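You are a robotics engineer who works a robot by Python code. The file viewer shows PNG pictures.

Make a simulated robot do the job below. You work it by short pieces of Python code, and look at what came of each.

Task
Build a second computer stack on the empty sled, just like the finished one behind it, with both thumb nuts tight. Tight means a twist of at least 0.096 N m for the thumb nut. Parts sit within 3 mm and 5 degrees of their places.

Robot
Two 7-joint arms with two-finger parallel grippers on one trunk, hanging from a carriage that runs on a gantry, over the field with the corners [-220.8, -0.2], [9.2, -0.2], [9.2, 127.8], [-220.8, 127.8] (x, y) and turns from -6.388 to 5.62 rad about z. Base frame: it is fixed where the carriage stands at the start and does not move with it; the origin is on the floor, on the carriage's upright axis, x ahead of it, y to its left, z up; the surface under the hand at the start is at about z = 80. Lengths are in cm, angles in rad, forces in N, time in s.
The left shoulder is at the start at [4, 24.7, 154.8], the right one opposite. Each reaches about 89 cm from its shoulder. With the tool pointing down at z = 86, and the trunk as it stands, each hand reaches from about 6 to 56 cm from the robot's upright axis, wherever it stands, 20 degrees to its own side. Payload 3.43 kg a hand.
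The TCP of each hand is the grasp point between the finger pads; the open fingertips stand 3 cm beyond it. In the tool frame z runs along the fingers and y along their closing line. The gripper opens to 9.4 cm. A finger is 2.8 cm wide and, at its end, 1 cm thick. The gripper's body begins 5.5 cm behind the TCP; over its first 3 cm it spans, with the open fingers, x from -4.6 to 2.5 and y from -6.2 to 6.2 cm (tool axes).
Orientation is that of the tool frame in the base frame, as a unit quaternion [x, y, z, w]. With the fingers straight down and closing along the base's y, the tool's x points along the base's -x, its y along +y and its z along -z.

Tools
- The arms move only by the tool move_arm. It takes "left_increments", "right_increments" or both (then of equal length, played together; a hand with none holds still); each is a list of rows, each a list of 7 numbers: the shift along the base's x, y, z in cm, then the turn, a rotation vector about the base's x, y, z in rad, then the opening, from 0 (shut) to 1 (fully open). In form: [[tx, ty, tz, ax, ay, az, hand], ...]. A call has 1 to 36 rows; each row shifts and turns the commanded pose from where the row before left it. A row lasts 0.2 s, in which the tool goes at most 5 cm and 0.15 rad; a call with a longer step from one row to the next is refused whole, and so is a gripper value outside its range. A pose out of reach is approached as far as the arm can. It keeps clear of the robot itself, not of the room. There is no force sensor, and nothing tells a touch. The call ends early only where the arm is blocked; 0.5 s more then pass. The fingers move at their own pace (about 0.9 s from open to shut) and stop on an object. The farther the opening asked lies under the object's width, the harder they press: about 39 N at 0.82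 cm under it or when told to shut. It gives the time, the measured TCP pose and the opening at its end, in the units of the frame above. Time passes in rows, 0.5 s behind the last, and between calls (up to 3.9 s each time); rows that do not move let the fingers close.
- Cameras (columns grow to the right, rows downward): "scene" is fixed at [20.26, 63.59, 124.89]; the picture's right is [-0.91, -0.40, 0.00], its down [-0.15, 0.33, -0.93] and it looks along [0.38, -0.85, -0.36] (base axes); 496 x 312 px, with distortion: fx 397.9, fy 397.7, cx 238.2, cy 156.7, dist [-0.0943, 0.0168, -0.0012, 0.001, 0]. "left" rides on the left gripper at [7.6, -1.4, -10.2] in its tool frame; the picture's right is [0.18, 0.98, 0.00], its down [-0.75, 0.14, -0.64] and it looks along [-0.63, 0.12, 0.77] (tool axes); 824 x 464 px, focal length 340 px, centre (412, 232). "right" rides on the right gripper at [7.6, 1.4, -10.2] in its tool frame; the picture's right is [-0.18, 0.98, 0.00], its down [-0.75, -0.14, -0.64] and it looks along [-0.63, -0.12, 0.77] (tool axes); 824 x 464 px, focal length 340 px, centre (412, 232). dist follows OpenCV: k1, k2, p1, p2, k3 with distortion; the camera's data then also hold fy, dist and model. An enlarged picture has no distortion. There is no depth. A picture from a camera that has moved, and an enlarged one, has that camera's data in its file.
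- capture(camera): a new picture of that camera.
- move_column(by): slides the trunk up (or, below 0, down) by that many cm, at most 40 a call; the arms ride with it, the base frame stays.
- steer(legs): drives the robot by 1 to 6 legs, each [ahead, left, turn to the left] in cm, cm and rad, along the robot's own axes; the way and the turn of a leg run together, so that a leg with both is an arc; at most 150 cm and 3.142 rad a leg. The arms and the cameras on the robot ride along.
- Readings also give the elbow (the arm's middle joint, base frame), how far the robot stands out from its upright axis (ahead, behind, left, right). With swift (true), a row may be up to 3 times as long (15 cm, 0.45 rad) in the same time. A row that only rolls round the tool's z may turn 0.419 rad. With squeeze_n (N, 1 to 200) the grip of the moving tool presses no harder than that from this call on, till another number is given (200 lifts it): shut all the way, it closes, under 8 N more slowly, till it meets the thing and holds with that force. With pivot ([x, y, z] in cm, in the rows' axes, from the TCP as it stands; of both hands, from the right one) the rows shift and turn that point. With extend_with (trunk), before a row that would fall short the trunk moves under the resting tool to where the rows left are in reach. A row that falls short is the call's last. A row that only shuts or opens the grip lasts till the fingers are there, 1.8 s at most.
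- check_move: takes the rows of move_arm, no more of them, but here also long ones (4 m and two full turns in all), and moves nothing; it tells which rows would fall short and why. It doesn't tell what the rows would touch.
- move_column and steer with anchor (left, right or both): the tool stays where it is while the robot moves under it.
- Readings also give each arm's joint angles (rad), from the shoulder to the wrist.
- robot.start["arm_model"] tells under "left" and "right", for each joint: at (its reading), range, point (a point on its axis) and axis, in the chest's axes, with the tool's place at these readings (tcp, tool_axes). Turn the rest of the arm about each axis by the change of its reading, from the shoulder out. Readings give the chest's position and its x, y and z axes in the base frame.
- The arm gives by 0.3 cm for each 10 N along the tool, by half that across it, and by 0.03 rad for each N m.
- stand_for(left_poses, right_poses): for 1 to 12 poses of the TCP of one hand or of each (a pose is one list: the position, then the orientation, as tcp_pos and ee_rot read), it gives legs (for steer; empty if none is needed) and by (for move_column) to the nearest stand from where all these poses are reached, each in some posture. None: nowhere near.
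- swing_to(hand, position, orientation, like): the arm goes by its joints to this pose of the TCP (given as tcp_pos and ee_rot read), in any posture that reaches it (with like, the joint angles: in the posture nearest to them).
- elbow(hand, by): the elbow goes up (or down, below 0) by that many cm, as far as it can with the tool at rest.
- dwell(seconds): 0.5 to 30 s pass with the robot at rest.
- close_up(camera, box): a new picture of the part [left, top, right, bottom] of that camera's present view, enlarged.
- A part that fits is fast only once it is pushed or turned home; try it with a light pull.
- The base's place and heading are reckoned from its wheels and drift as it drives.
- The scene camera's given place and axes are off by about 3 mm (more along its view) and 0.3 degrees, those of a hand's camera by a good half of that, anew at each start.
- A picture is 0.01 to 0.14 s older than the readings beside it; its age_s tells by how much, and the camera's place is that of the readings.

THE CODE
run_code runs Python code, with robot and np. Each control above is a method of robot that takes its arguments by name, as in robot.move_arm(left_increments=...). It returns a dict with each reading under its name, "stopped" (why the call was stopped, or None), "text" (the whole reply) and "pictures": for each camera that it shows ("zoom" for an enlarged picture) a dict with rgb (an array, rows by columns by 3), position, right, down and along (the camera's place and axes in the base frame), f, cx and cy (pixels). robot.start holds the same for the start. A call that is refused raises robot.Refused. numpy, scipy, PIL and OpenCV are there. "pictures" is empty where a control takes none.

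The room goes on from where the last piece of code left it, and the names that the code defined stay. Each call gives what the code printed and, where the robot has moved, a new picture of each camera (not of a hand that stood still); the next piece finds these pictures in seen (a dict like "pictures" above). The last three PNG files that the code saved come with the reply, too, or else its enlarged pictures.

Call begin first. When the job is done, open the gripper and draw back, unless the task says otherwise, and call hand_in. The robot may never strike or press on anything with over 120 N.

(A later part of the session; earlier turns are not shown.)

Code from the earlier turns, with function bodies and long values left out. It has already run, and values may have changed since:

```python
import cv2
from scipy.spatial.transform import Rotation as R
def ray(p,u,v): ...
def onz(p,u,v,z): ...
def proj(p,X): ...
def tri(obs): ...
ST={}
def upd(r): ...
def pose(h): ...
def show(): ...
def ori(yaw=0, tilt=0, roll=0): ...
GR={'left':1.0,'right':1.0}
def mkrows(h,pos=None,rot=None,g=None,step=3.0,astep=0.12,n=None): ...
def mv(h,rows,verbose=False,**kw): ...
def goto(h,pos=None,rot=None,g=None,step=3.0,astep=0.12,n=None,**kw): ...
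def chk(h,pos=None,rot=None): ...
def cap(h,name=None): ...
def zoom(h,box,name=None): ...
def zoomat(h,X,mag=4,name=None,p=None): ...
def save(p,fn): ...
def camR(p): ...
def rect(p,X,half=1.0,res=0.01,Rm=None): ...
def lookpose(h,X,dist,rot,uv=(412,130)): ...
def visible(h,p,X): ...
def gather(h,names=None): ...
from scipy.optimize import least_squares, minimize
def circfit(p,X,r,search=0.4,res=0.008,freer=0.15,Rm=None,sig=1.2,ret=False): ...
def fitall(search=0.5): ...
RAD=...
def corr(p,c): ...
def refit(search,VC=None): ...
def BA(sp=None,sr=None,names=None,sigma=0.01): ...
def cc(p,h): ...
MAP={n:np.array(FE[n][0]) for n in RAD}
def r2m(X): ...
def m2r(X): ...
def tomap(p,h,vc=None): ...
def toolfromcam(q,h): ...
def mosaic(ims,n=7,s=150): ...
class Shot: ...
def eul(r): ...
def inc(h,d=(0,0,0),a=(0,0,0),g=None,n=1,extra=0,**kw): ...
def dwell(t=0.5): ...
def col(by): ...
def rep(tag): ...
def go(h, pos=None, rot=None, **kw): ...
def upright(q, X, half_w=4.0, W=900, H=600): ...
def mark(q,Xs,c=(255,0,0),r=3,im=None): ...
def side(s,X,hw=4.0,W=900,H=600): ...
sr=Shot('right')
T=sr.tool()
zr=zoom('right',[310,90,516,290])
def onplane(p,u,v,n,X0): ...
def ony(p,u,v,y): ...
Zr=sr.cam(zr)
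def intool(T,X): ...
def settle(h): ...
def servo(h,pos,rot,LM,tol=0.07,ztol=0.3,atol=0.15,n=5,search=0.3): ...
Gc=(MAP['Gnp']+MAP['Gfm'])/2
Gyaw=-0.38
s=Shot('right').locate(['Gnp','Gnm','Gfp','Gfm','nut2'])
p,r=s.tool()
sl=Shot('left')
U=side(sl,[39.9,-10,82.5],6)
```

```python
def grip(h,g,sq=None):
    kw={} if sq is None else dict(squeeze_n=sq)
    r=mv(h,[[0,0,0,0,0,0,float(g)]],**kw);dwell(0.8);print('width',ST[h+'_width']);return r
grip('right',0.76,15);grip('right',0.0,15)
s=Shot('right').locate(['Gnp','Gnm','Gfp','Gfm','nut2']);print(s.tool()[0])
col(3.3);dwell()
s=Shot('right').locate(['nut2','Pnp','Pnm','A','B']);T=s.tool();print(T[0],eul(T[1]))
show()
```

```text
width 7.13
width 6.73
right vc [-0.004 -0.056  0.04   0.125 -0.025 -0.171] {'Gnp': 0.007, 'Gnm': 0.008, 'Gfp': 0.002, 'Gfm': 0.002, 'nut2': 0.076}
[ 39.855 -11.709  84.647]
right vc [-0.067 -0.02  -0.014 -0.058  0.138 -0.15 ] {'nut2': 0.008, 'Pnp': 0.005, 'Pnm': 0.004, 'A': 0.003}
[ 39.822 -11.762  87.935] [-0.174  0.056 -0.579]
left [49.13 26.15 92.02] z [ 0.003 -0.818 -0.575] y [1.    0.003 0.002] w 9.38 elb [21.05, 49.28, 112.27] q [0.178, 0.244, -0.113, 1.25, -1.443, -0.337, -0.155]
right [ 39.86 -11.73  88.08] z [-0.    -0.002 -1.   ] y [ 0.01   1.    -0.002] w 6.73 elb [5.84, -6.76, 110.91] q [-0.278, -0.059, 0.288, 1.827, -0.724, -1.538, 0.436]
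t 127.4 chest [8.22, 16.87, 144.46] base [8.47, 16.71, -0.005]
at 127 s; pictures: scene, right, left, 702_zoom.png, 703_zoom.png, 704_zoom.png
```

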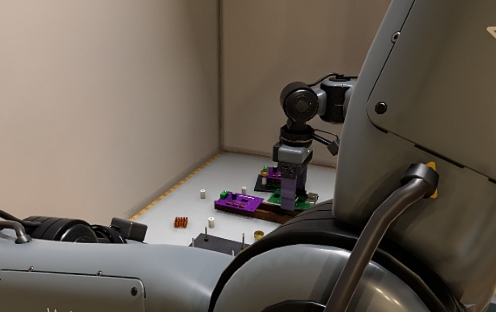

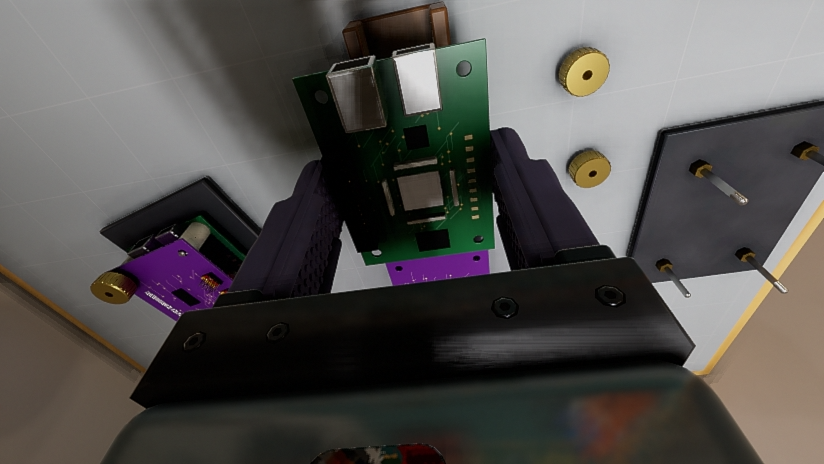

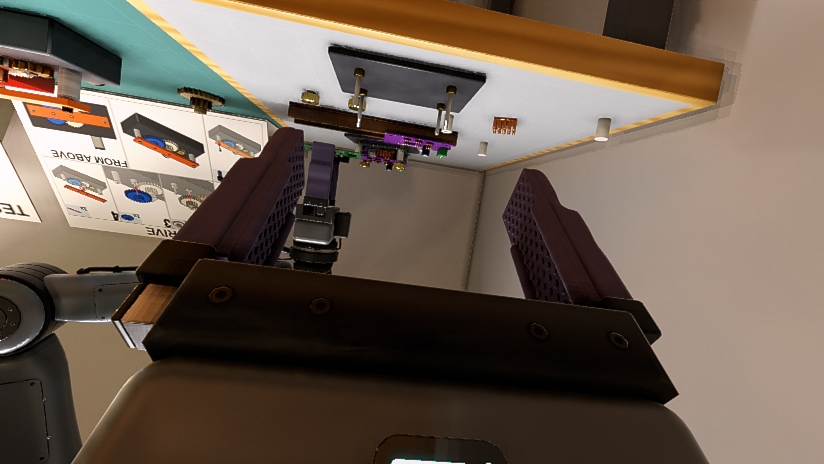

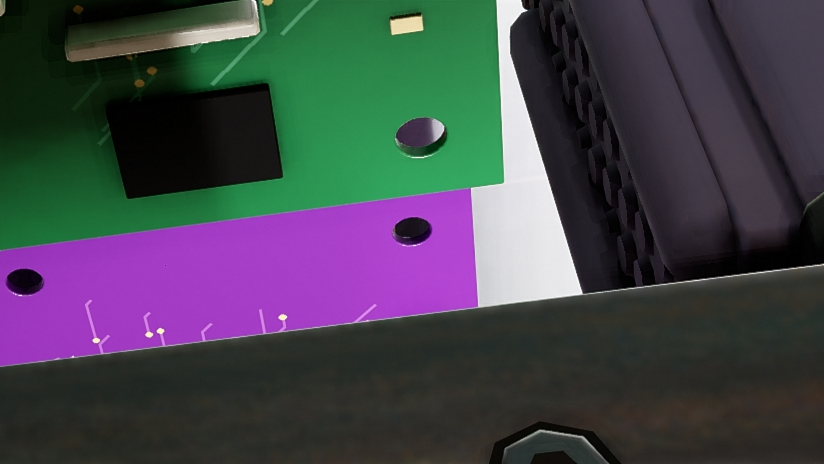

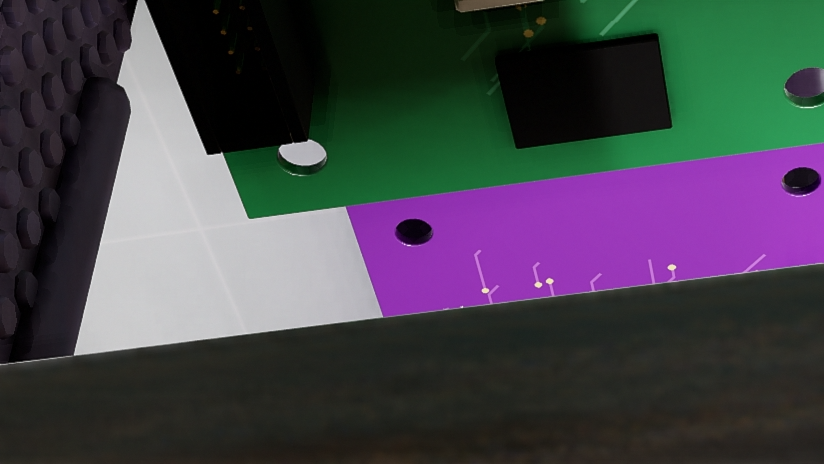

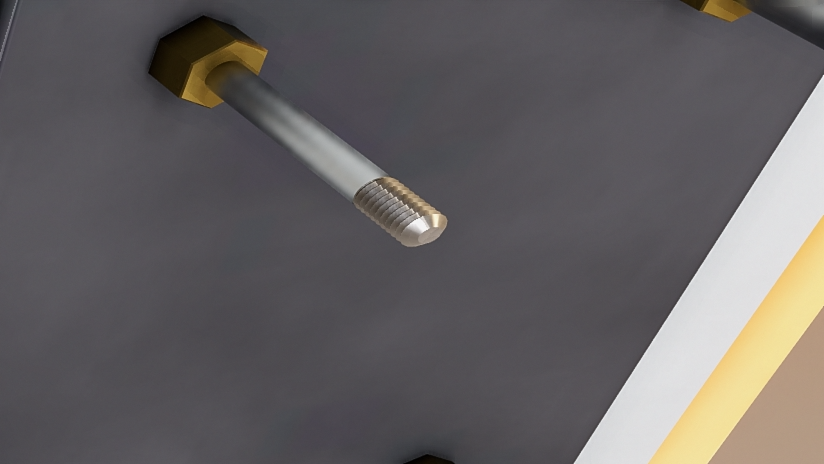

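```python
SC=1.002
HOLES=np.array([[-4,-2.6,0],[-4,2.6,0],[4,-2.6,0],[4,2.6,0]])*SC   # A,B,C,D order
def fitboard(s,c,rb,search=0.25,use=(0,1,2,3),sp=(0.3,0.3,0.1),sr=0.02,r=0.255):
    # c, rb: guess of board top centre and rotation in the map frame
    x=np.zeros(6)
    for se in(search,0.05):
        cc_,rr_=c+x[:3],R.from_rotvec(x[3:])*rb
        s.vis=[];Fs={i:s.circ(cc_+rr_.apply(HOLES[i]),r,se,'h'+'ABCD'[i],Rm=rr_.as_matrix()) for i in use}
        def res(x,raw=False):
            o=[]
            for i,F in Fs.items():
                p=F['p'];X=c+x[:3]+(R.from_rotvec(x[3:])*rb).apply(HOLES[i]);o.append((proj(p,X)[0]-F['uv'])*((X-p['position'])@p['along'])/p['f'])
            o=np.array(o)
            return o if raw else np.concatenate([o.ravel()/0.007,x[:3]/sp,x[3:]/sr])
        x=least_squares(res,x).x
    print('board fit res',np.linalg.norm(res(x,True),axis=1))
    return c+x[:3],R.from_rotvec(x[3:])*rb
c,rb=fitboard(s,Gc+[0,0,3.3],R.from_euler('z',Gyaw,degrees=True))
print(c,rb.as_rotvec(degrees=True))
HELD=(intool(T,c),T[1].inv()*rb);print(HELD[0]);save(mosaic(s.vis),'m.png')
def sledpose():
    X=np.array([MAP[n] for n in 'ABCD']);c=X.mean(0);Y=X-c
    yaw=np.arctan2((HOLES[:,0]*Y[:,1]-HOLES[:,1]*Y[:,0]).sum(),(HOLES[:,:2]*Y[:,:2]).sum());return c,R.from_euler('z',yaw)
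sc,sr_=sledpose();print(sc,sr_.as_rotvec(degrees=True))
def toolfor(c,rb,held=None):
    held=held or HELD;rt=rb*held[1].inv();return np.array(c)-rt.apply(held[0]),rt
inc('right',(0,0,1.0))
pt,rt=toolfor([sc[0],sc[1],86.3],sr_);print(pt,eul(rt));go('right',pt,rt,step=2);settle('right');show()
```

```text
board fit res [0.005 0.007 0.003 0.005]
[ 39.849 -11.792  85.439] [ 0.04  -0.056 -0.37 ]
[-0.029 -0.023  2.496]
[48.872  6.541 84.117] [0.    0.    1.022]
[48.848  6.572 88.796] [-0.216  0.11   0.812]
left [49.14 26.14 92.02] z [ 0.003 -0.818 -0.575] y [1.    0.003 0.002] w 9.38 elb [21.05, 49.28, 112.27] q [0.178, 0.244, -0.113, 1.25, -1.443, -0.337, -0.155]
right [48.87  7.   89.04] z [-0.002 -0.006 -1.   ] y [-0.016  1.    -0.006] w 6.73 elb [16.3, -6.7, 110.5] q [0.033, -0.012, -0.295, 1.548, -0.485, -1.588, 0.764]
t 131.3 chest [8.23, 16.87, 144.46] base [8.47, 16.71, -0.005]
at 131 s; pictures: scene, right, m.png
```

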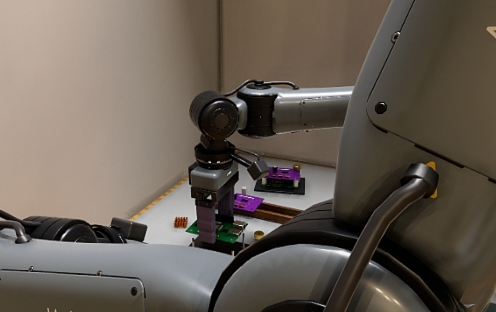

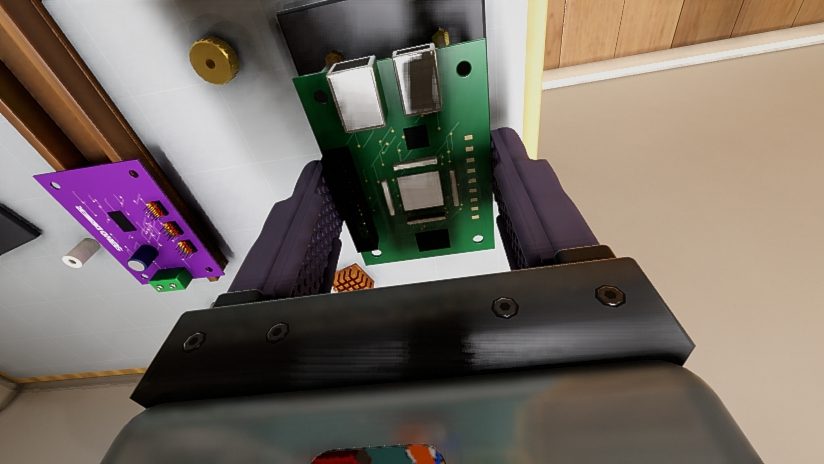

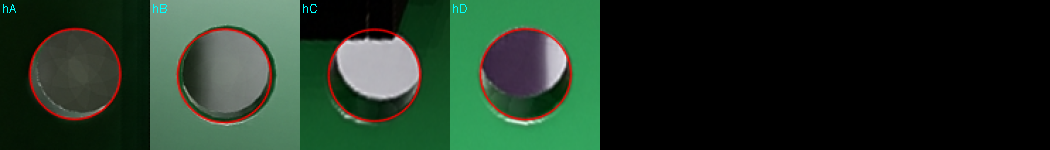

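```python
pt,rt=toolfor([sc[0],sc[1],85.1],sr_)
s,e=servo('right',pt,rt,['nut1','Pnp','Pnm','sp4'],tol=0.04,n=7,ztol=0.2,search=0.35)
T=s.tool();v1=s.vis
c,rb=fitboard(s,T[0]+T[1].apply(HELD[0]),T[1]*HELD[1]);print(c-sc,rb.as_rotvec(degrees=True))
ims=[]
for i,n in enumerate('ABCD'):
    z=s.cam(s.zoom(MAP[n]));u,v=proj(z,MAP[n])[0].astype(int);im=mark(z,[MAP[n]],r=6);ims.append(cv2.getRectSubPix(im,(160,160),(float(u),float(v))))
save(np.vstack([mosaic(ims,4,300),mosaic(v1+s.vis,8,150)]),'m.png')
sl=Shot('left');U=side(sl,[48.9,6.5,84],6,1200,600);save(mark(U,[MAP[n] for n in 'ABCD']),'a.png')
```

```text
servo 0 err [-0.034 -0.541 -1.407] [ 0.177 -0.122  0.018] {'nut1': 0.002, 'Pnp': 0.007, 'Pnm': 0.006, 'sp4': 0.011}
servo 1 err [ 0.026  0.111 -0.056] [-0.106  0.127  0.003] {'nut1': 0.001, 'Pnp': 0.001, 'Pnm': 0.001, 'sp4': 0.001}
servo 2 err [0.019 0.103 0.05 ] [-0.1    0.034  0.009] {'nut1': 0.001, 'Pnp': 0.002, 'Pnm': 0.004, 'sp4': 0.003}
servo 3 err [0.023 0.1   0.051] [-0.103  0.027  0.007] {'nut1': 0.001, 'Pnp': 0.002, 'Pnm': 0.004, 'sp4': 0.004}
servo 4 err [ 0.074 -0.039 -0.028] [-0.138 -0.016  0.023] {'nut1': 0.003, 'Pnp': 0.006, 'Pnm': 0.007, 'sp4': 0.006}
servo 5 err [-0.013  0.054  0.03 ] [ 0.313 -0.106 -0.021] {'nut1': 0.002, 'Pnp': 0.003, 'Pnm': 0.003, 'sp4': 0.003}
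servo 6 err [-0.104  0.001  0.032] [ 0.306 -0.158 -0.022] {'nut1': 0.004, 'Pnp': 0.005, 'Pnm': 0.004, 'sp4': 0.003}
board fit res [0.013 0.013 0.006 0.006]
[ 0.092 -0.009  0.933] [-0.616 -0.153  1.046]
at 139 s; pictures: scene, right, m.png, a.png
```

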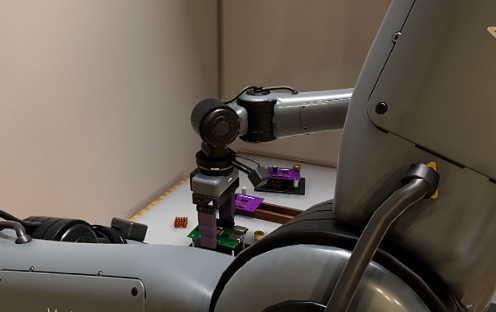

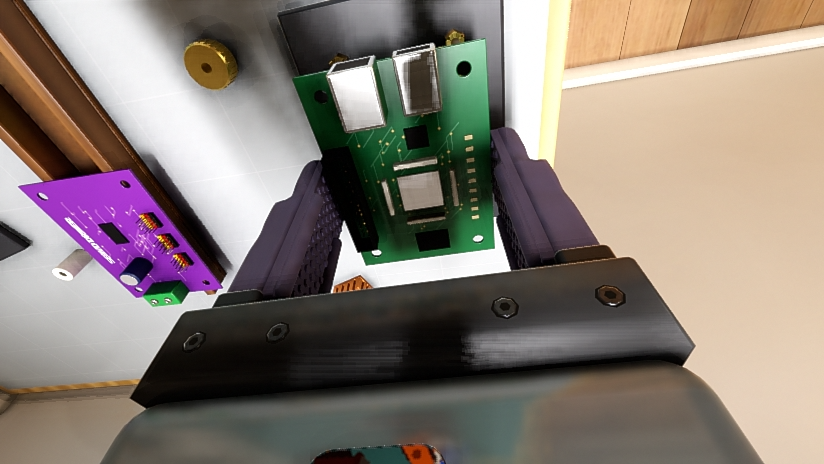

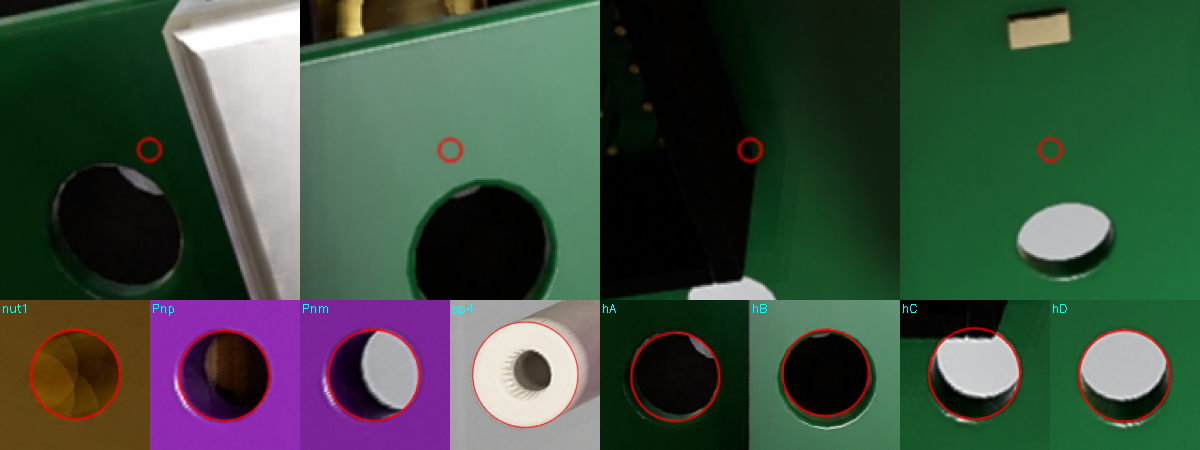

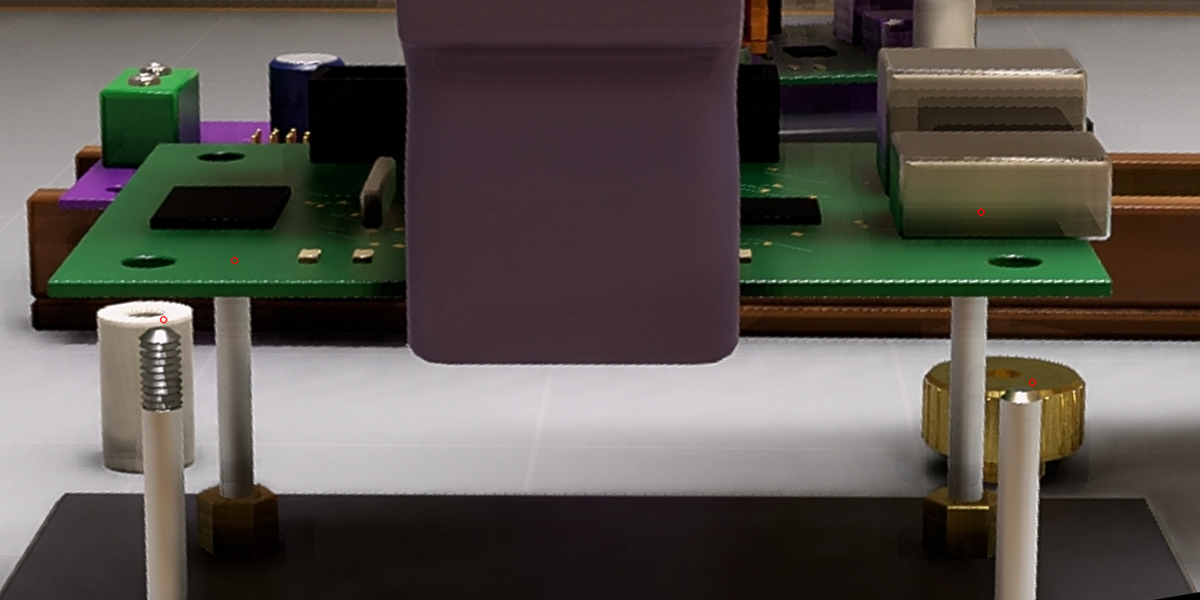

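```python
def nudge(h,d=(0,0,0),a=(0,0,0),up=0.4,**kw):
    g=GR[h];d=np.array(d,float);a=np.radians(a)
    rows=[[d[0],d[1],d[2]+up,*a,g],[0,0,-up,0,0,0,g],[0,0,0,0,0,0,g],[0,0,0,0,0,0,g]]
    mv(h,[list(map(float,r)) for r in rows],**kw);dwell(0.5)
def align(h,measure,tol=0.045,ztol=0.15,atol=0.35,n=14):
    # measure() -> (position error, rotvec error in deg, extra)
    k=0
    for i in range(n):
        e,a,x=measure();print(' align',i,e,a)
        if np.linalg.norm(e[:2])<tol and abs(e[2])<ztol and np.abs(a).max()<atol: return True,e,x
        if i==n-1: return False,e,x
        big=np.linalg.norm(e)>0.3;k=0 if big else k+1
        gain=1.0 if big else max(0.35,1/(k+0.5))
        nudge(h,e*gain,a*(1.0 if np.abs(a).max()>0.6 else 0.5))
HELD=(intool(T,c),T[1].inv()*rb);print(HELD[0])
def m_board(LM,z):
    def f():
        s=Shot('right').locate(LM,0.3,verbose=False);T=s.tool();pt,rt=toolfor([sc[0],sc[1],z],sr_)
        if max(s.err.values())>0.02: print(s.err)
        return pt-T[0],(rt*T[1].inv()).as_rotvec(degrees=True),s
    return f
ok,e,s=align('right',m_board(['nut1','Pnp','Pnm','sp4'],85.0),tol=0.04);print(ok)
sl=Shot('left');U=side(sl,[48.9,6.5,84],6,1200,600);save(U,'a.png')
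```

```text
[-0.024 -0.018  2.514]
 align 0 [-0.085 -0.017 -0.049] [ 0.616  0.159 -0.024]
 align 1 [ 0.005 -0.095 -0.063] [-0.299  0.216  0.011]
 align 2 [ 0.019 -0.023 -0.01 ] [-0.24   0.119  0.025]
True
at 142 s; pictures: scene, a.png
```

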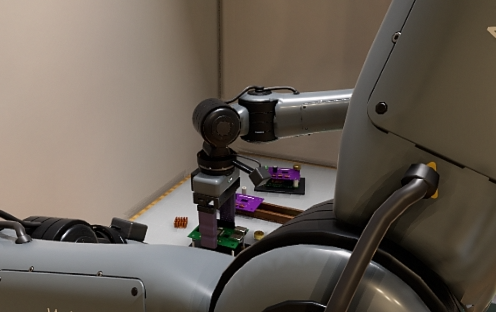

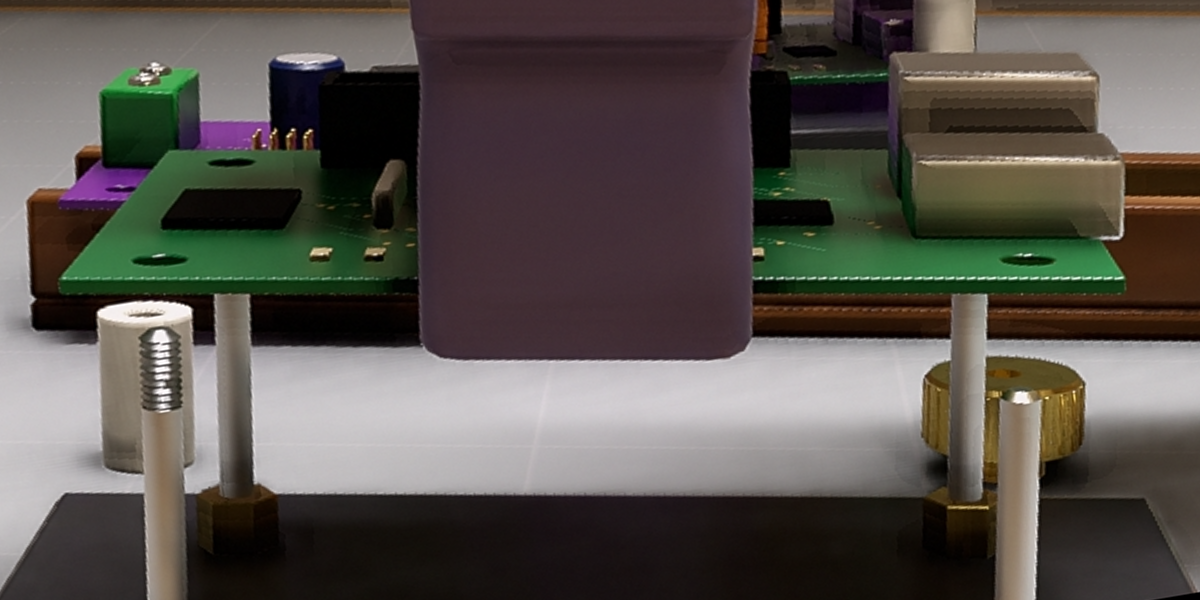

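```python
def studview(s,names='ABCD',size=160,out=300):
    ims=[]
    for n in names:
        z=s.cam(s.zoom(MAP[n]));u,v=proj(z,MAP[n])[0].astype(int);im=mark(z,[MAP[n]],r=4);ims.append(cv2.getRectSubPix(im,(size,size),(float(u),float(v))))
    return mosaic(ims,len(names),out)
col(-0.55);dwell()
s=Shot('right').locate(['nut1','Pnp','Pnm','sp4']);T=s.tool();print(T[0]+T[1].apply(HELD[0])-[sc[0],sc[1],0]);save(studview(s),'m.png')
```

```text
right vc [-0.051 -0.043  0.002 -0.001 -0.06   0.046] {'nut1': 0.002, 'Pnp': 0.003, 'Pnm': 0.004, 'sp4': 0.003}
[-0.019  0.06  84.446]
at 143 s; pictures: scene, right, left, m.png
```

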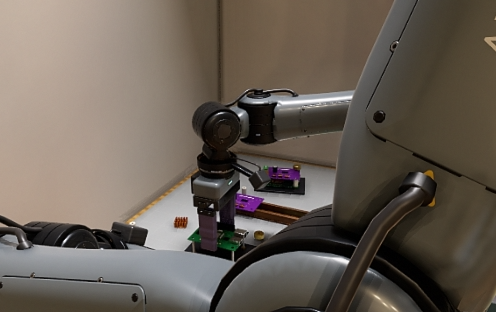

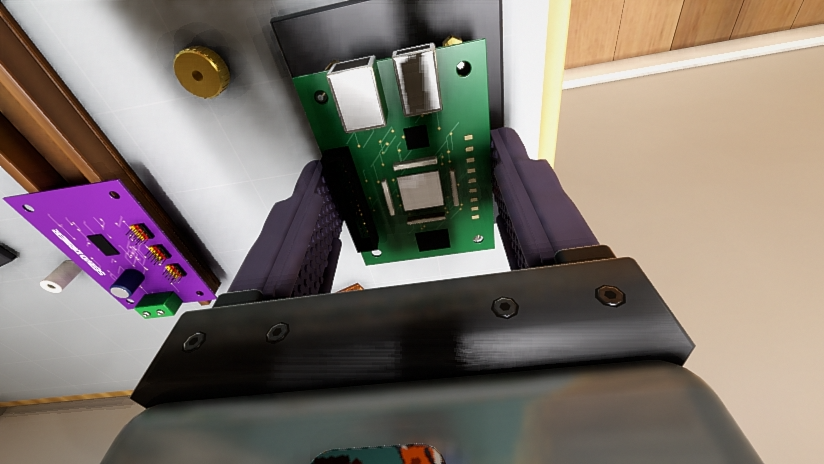

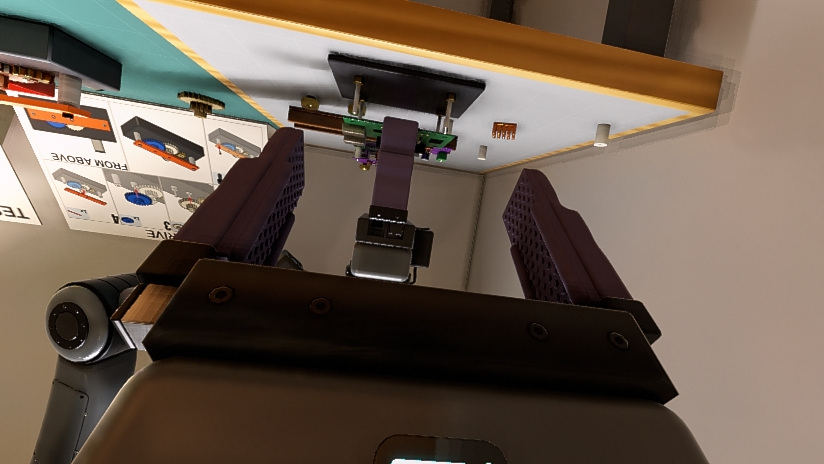

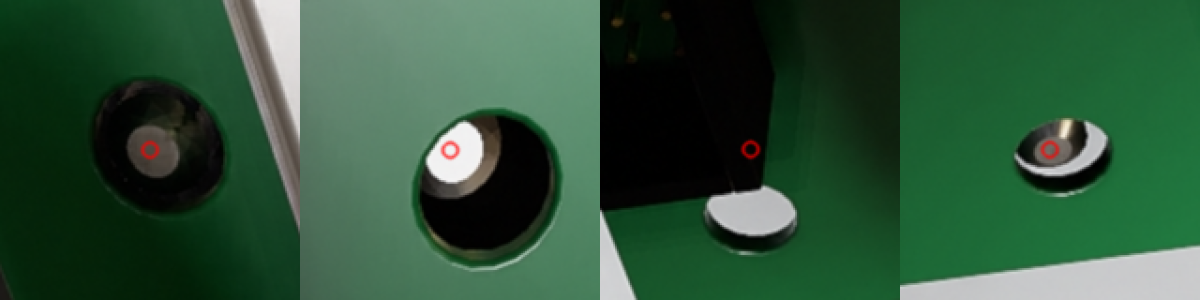

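```python
col(-0.5);col(-0.7);dwell()
s=Shot('right').locate(['nut1','Pnp','Pnm','sp4']);T=s.tool();print(T[0]+T[1].apply(HELD[0])-[sc[0],sc[1],0]);save(studview(s,size=220),'m.png')
sl=Shot('left');U=side(sl,[48.9,6.5,82.5],6,1200,600);save(U,'a.png')
```

```text
right vc [ 0.084 -0.045  0.015  0.015  0.097 -0.003] {'nut1': 0.002, 'Pnp': 0.003, 'Pnm': 0.003}
[ 0.022 -0.002 83.282]
at 146 s; pictures: scene, right, left, m.png, a.png
```

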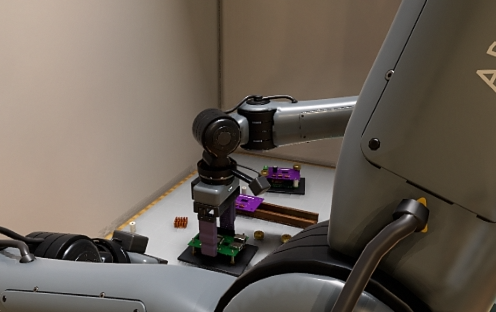

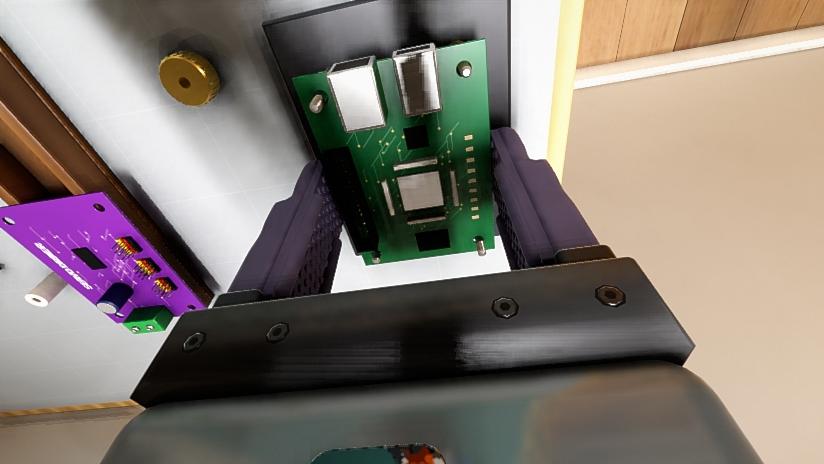

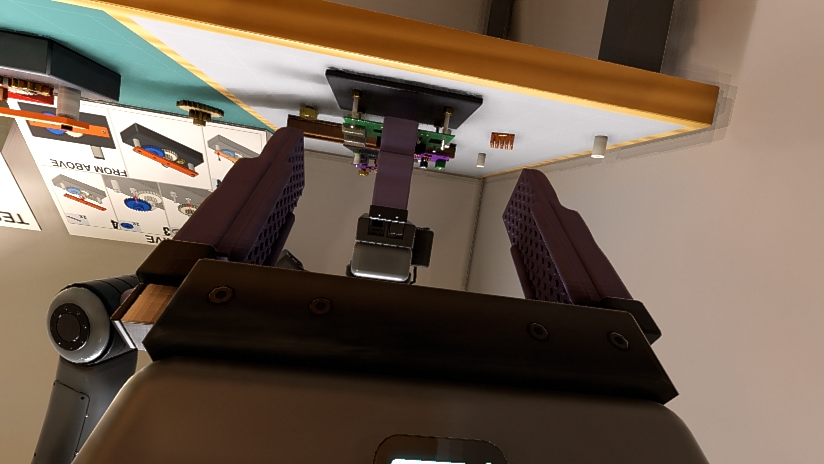

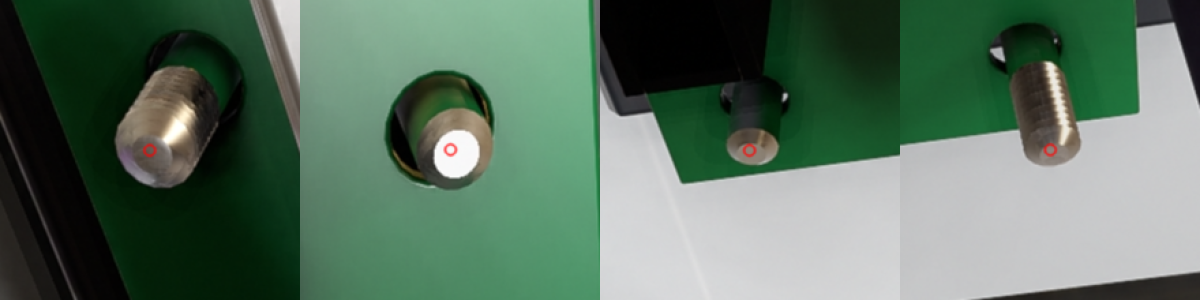

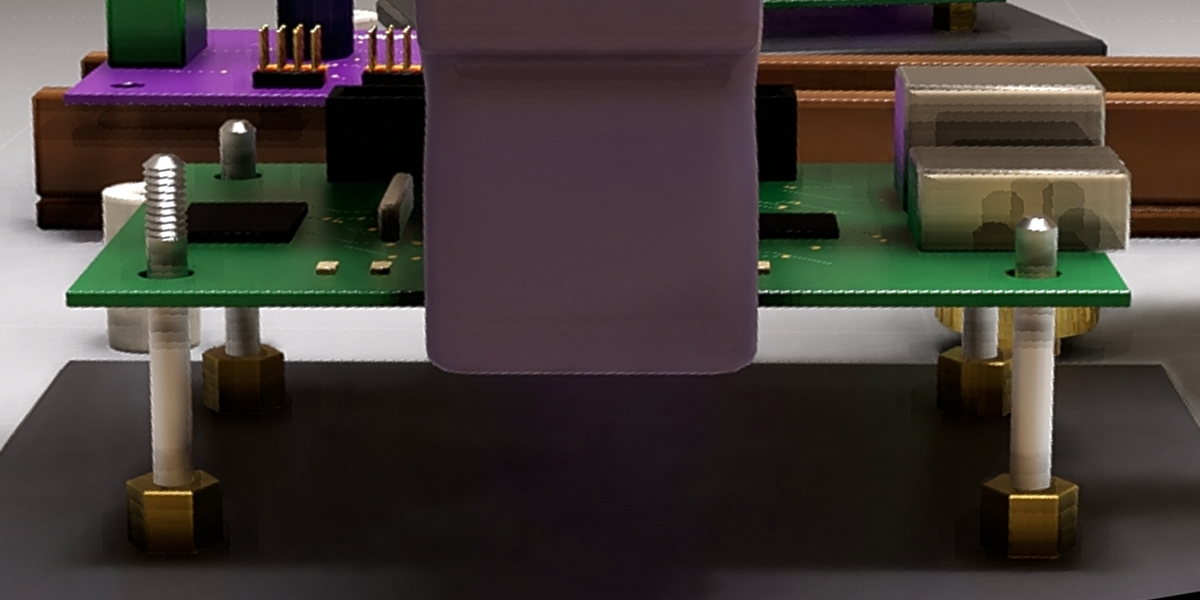

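```python
yD=MAP['D'][1];print(ony(U,164,156,yD),ony(U,167,273,yD),ony(U,173,483,yD),ony(U,175,553,yD+0.4),ony(U,250,292,yD+.8),ony(U,250,306,yD+.8))
col(-1.6);dwell()
s=Shot('right').locate(['nut1','Pnp','A','B','C','D']);T=s.tool();print(T[0]+T[1].apply(HELD[0])-[sc[0],sc[1],0])
sl=Shot('left');U=side(sl,[48.9,6.5,82],6,1200,600);save(U,'a.png')
```

```text
[52.779  9.215 84.418] [52.782  9.215 83.326] [52.783  9.215 81.322] [52.714  9.615 80.764] [51.903 10.015 83.33 ] [51.906 10.015 83.202]
right vc [ 0.004  0.001  0.116 -0.133  0.049  0.028] {'nut1': 0.005, 'Pnp': 0.002, 'A': 0.003, 'B': 0.002}
[-0.009  0.038 81.63 ]
at 147 s; pictures: scene, right, left, a.png
```

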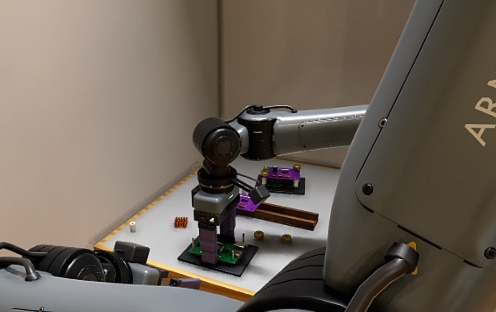

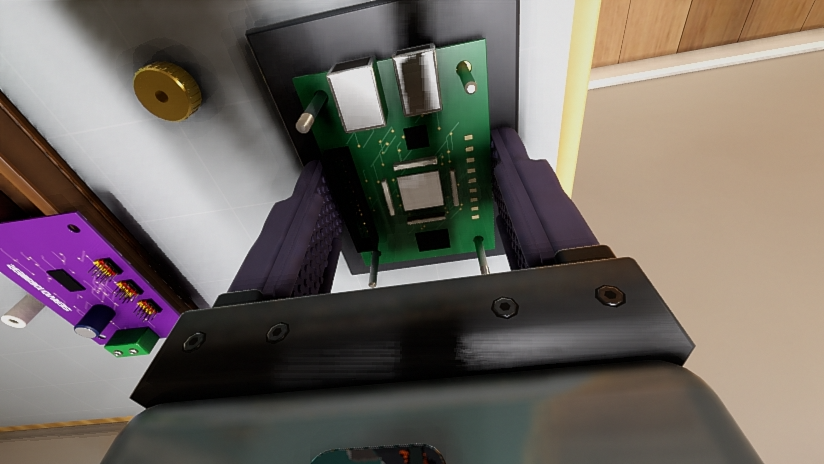

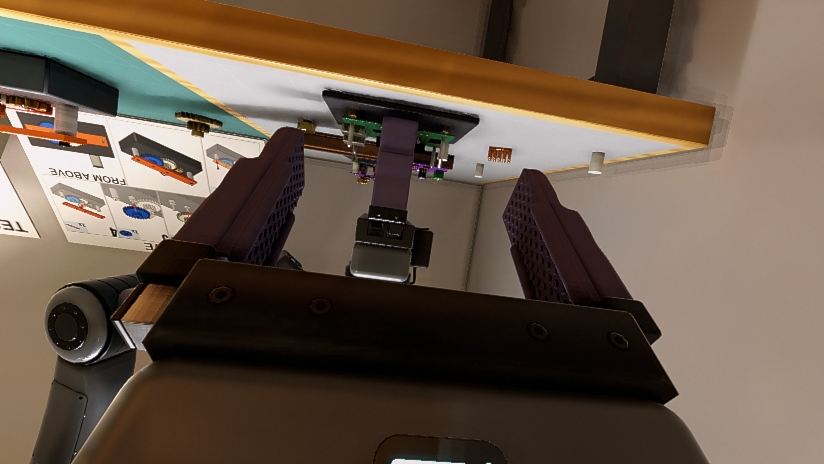

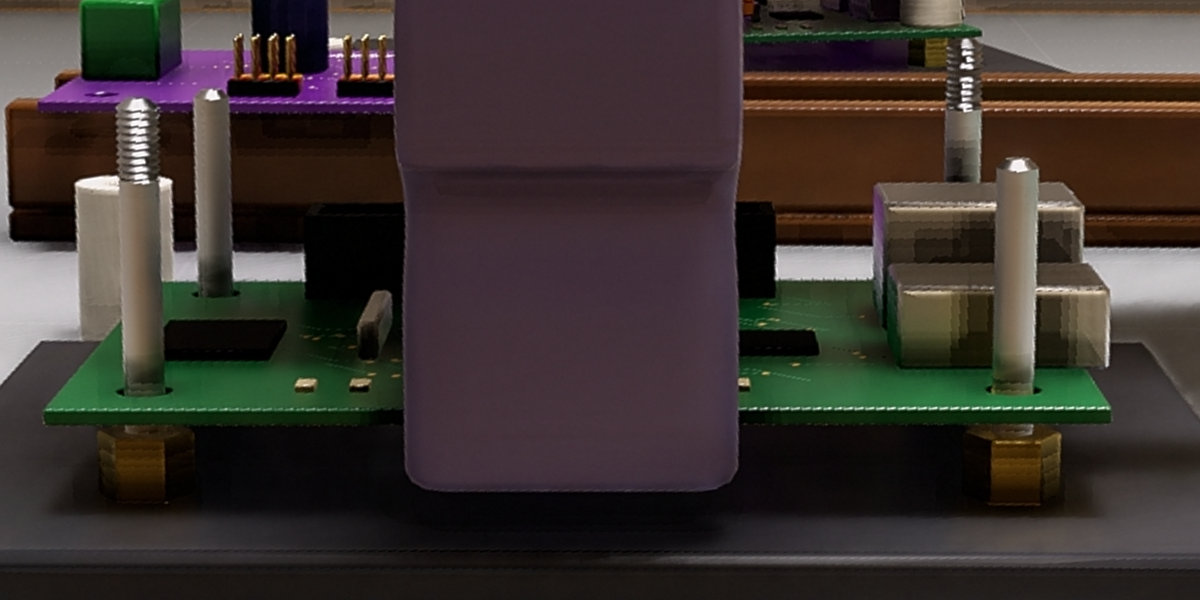

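```python
col(-0.19);dwell()
sl=Shot('left');U=side(sl,[48.9,6.5,82],6,1200,600);save(U,'a.png')
grip('right',0.85)
col(5.5);dwell()
s=Shot('right').locate(['nut1','Pnp','Pnm','A','B','C','D'])
c,rb=fitboard(s,np.array([sc[0],sc[1],81.47]),sr_,use=(0,1,3));print(c-[sc[0],sc[1],0],rb.as_rotvec(degrees=True));save(mosaic(s.vis),'m.png');show()
```

```text
width 8.04
right vc [-0.076 -0.081  0.018  0.029  0.107 -0.116] {'nut1': 0.003, 'Pnp': 0.001, 'Pnm': 0.002, 'A': 0.004, 'B': 0.003, 'C': 0.001, 'D': 0.004}
board fit res [0.001 0.    0.   ]
[ 0.003  0.027 81.443] [-0.081 -0.249  0.963]
left [49.09 26.12 94.11] z [ 0.003 -0.818 -0.575] y [1.    0.003 0.002] w 9.38 elb [21.11, 49.31, 114.74] q [0.178, 0.244, -0.112, 1.25, -1.443, -0.337, -0.157]
right [48.84  6.52 89.53] z [-0.002  0.004 -1.   ] y [-0.016  1.     0.004] w 8.04 elb [16.6, -7.04, 112.8] q [0.037, 0.0, -0.281, 1.504, -0.531, -1.538, 0.794]
t 151.5 chest [8.24, 16.8, 146.48] base [8.47, 16.71, -0.005]
at 151 s; pictures: scene, right, left, a.png, m.png
```

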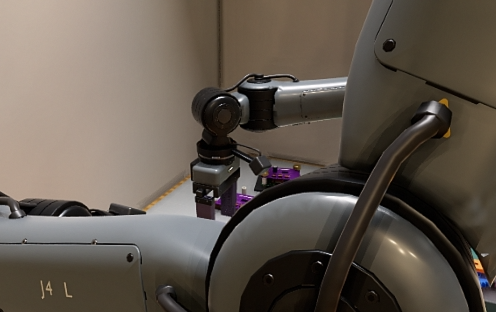

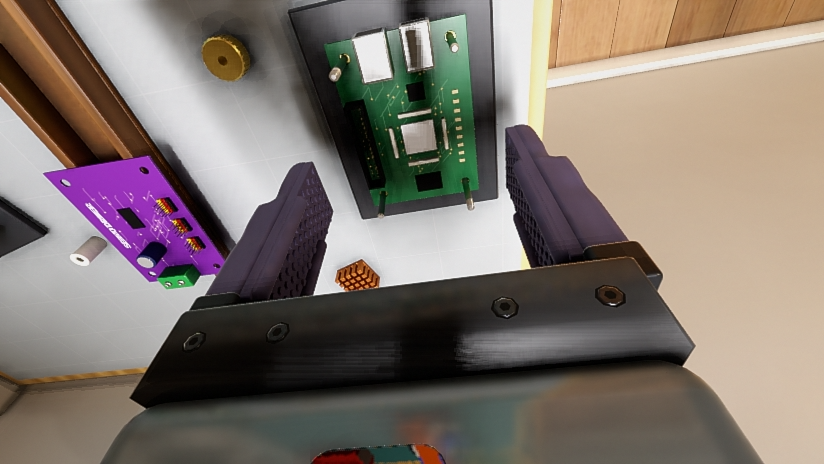

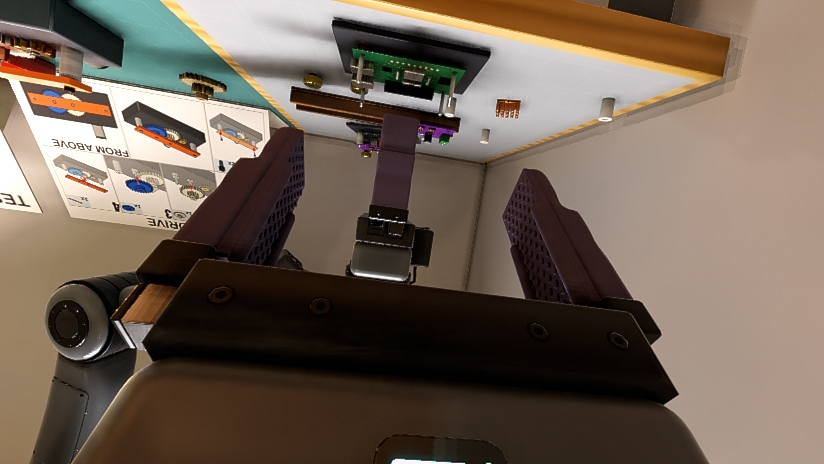

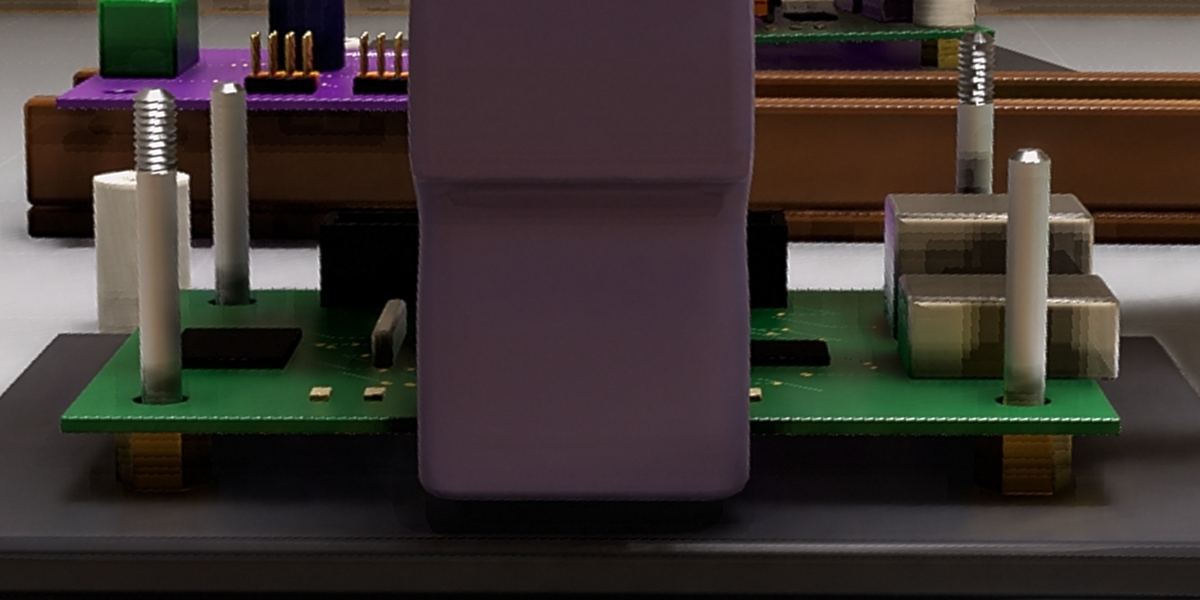

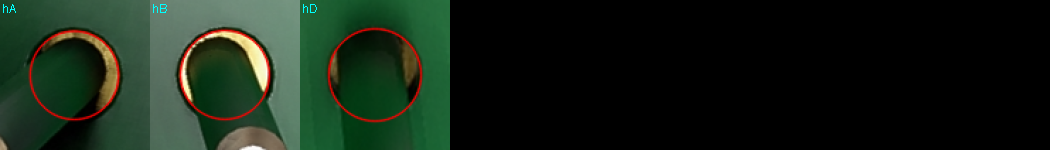

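```python
def grid(im,X,half,step=0.5):
    im=im.copy();n=im.shape[0];sc_=(n-1)/(2*half)
    for k in np.arange(np.ceil((X[0]-half)/step)*step,X[0]+half,step):
        r=int(round((k-X[0]+half)*sc_));cv2.line(im,(0,r),(12,r),(255,255,0),1);cv2.putText(im,f'{k:.1f}',(14,r+4),0,0.4,(255,255,0),1)
    for k in np.arange(np.ceil((X[1]-half)/step)*step,X[1]+half,step):
        r=int(round((k-X[1]+half)*sc_));cv2.line(im,(r,0),(r,12),(255,255,0),1);cv2.putText(im,f'{k:.1f}',(r-12,24),0,0.4,(255,255,0),1)
    return im
zc1=s.cam(s.zoom([49.4,6.8,81.8],4,reuse=False));sA=s
go('right',[58.5,1,91],ori(0,-15));settle('right');show()
s=Shot('right').locate(['Pnp','Pnm','C','D','sp2','sp3','sp4'],0.4);sB=s
zh=s.cam(s.zoom([61.5,0,80.8],5,reuse=False));zc2=s.cam(s.zoom([49.4,6.8,81.8],4,reuse=False))
save(zc1,'a.png');save(zh,'b.png')
sl=Shot('left');UH=side(sl,[61.5,0,80.8],3,900,600);UC=side(sl,[49.4,6.8,81.8],3,900,600);save(np.hstack([UH['rgb'],UC['rgb']]),'c.png')
```

```text
left [49.09 26.12 94.12] z [ 0.003 -0.818 -0.575] y [1.    0.003 0.002] w 9.38 elb [21.11, 49.31, 114.74] q [0.178, 0.244, -0.112, 1.25, -1.443, -0.337, -0.157]
right [58.65  0.94 90.88] z [-0.258  0.003 -0.966] y [0.004 1.    0.001] w 8.04 elb [29.53, -5.06, 117.33] q [0.445, -0.087, -0.002, 0.974, -0.515, -1.696, 0.571]
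t 153.3 chest [8.24, 16.8, 146.48] base [8.47, 16.71, -0.005]
right vc [ 0.016 -0.086  0.034 -0.069 -0.051  0.005] {'Pnm': 0.006, 'C': 0.004, 'D': 0.004, 'sp2': 0.003, 'sp3': 0.017, 'sp4': 0.005}
at 153 s; pictures: scene, right, a.png, b.png, c.png
```

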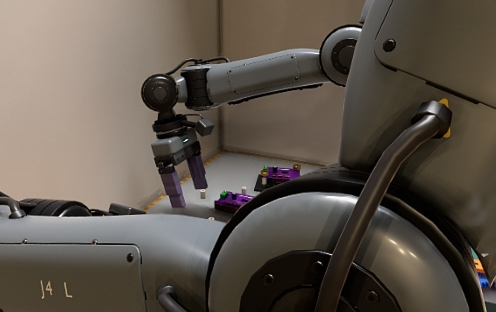

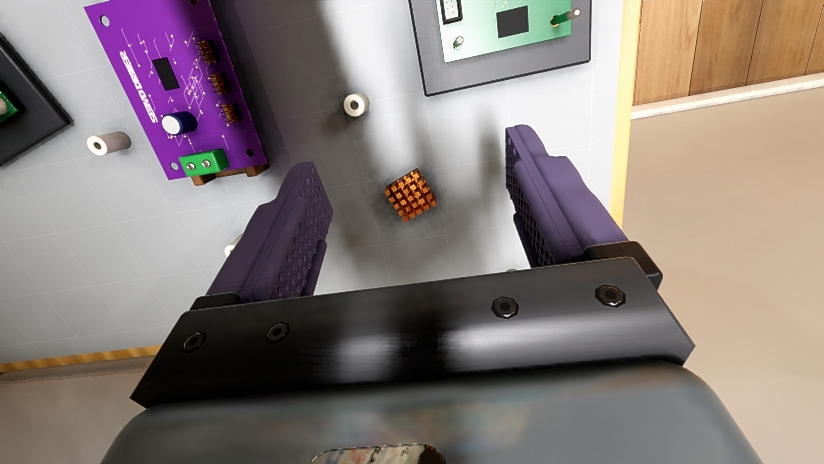

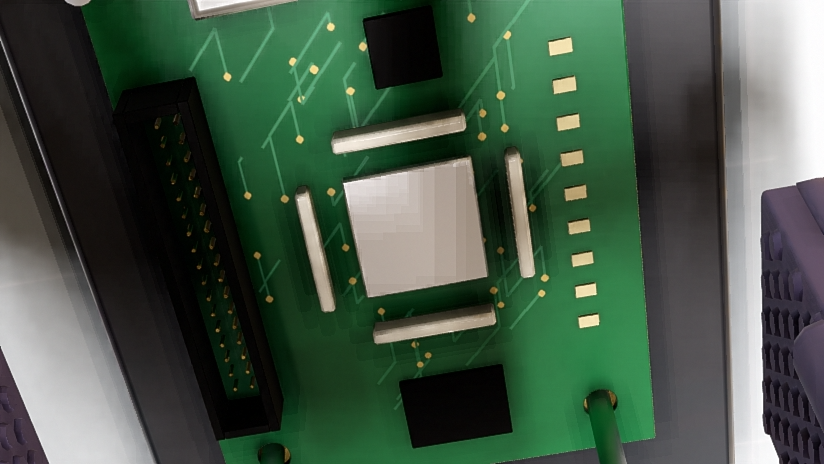

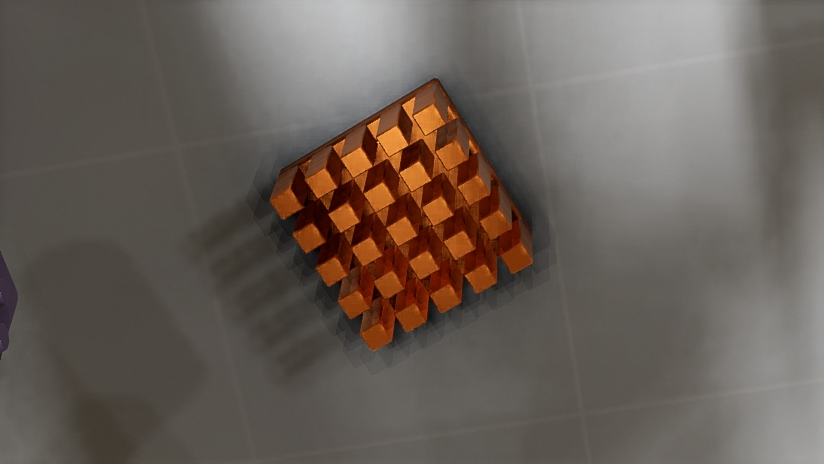

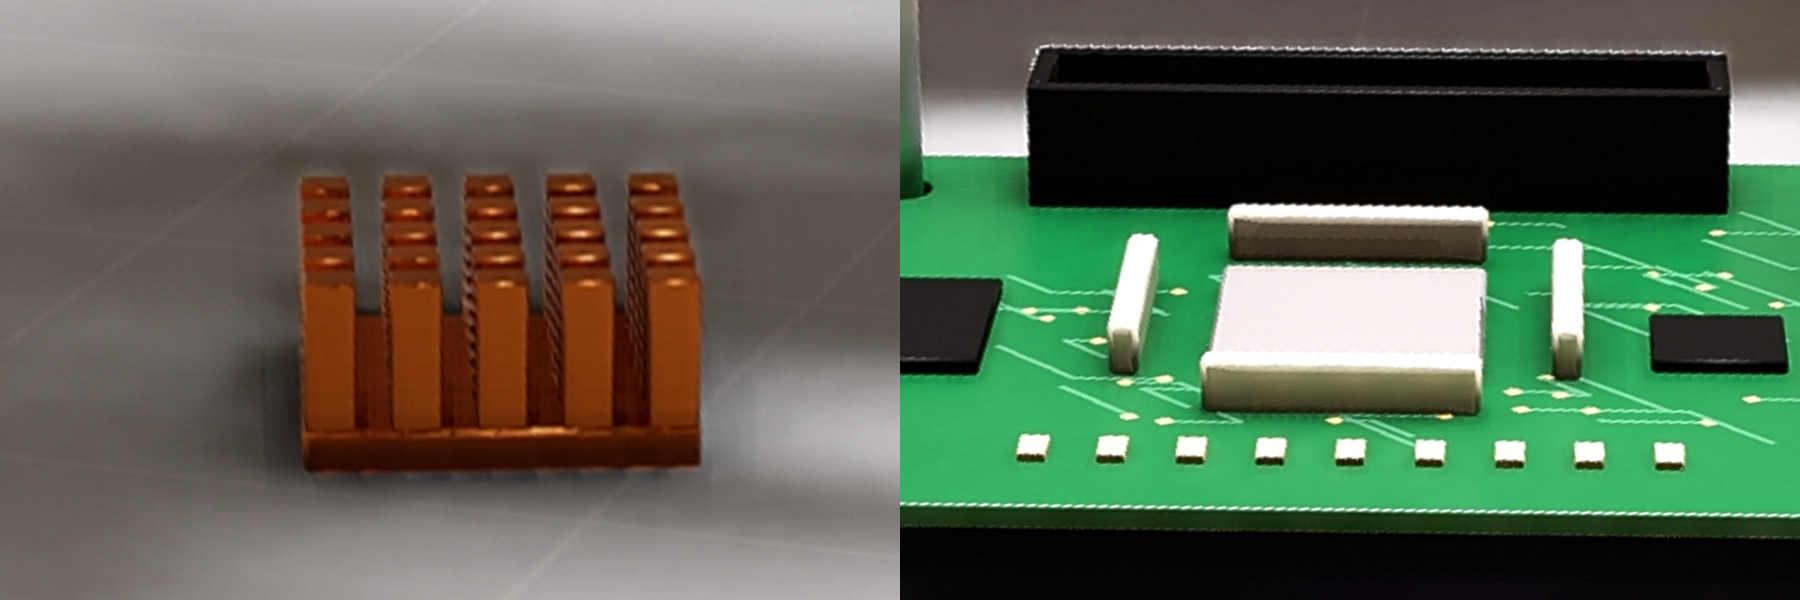

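```python
print(tri([(zh,433,106),(UH,701,281)]),tri([(zh,533,263),(UH,306,286)]),tri([(zh,436,78),(UH,699,467)]))
print(tri([(zc1,368,297),(UC,326,268)]),tri([(zc1,344,182),(UC,586,270)]))
print('guide ends',tri([(zc1,328,310),(UC,330,208)]),tri([(zc1,528,276),(UC,302,357)]))
zt=81.32
H=np.array([onz(zh,u,v,zt) for u,v in[(433,106),(533,263),(373,351),(270,201)]]);print(H,H.mean(0),np.linalg.norm(H-np.roll(H,1,0),axis=1),np.degrees(np.arctan2(*(H-np.roll(H,1,0))[:,[1,0]].T)))
K=np.array([onz(zc1,u,v,81.62) for u,v in[(344,182),(471,157),(488,277),(368,297)]]);print(K,K.mean(0))
a=grid(rect(zc1,[49.4,6.8,81.85],2.5,0.006),[49.4,6.8],2.5);b=grid(rect(zh,[61.5,0,zt],2.5,0.006),[61.5,0],2.5);save(np.hstack([a,b]),'a.png')
```

```text
(array([59.636,  0.588, 81.309]), array([0.067, 0.067])) (array([61.992,  1.537, 81.308]), array([0.051, 0.051])) (array([59.616,  0.594, 80.039]), array([0.05, 0.05]))
(array([50.291,  6.03 , 81.735]), array([0.002, 0.002])) (array([48.528,  6.018, 81.756]), array([0.013, 0.013]))
guide ends (array([50.295,  5.449, 81.962]), array([0.011, 0.011])) (array([50.258,  8.336, 81.951]), array([0.005, 0.005]))
[[59.7    0.603 81.32 ]
 [62.04   1.549 81.32 ]
 [62.96  -0.814 81.32 ]
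 [60.608 -1.756 81.32 ]] [61.327 -0.105 81.32 ] [2.527 2.524 2.536 2.534] [ 111.045   22.019  -68.725 -158.181]
[[48.596  6.002 81.62 ]
 [48.546  7.766 81.62 ]
 [50.336  7.777 81.62 ]
 [50.35   6.019 81.62 ]] [49.457  6.891 81.62 ]
at 153 s; pictures: a.png
```

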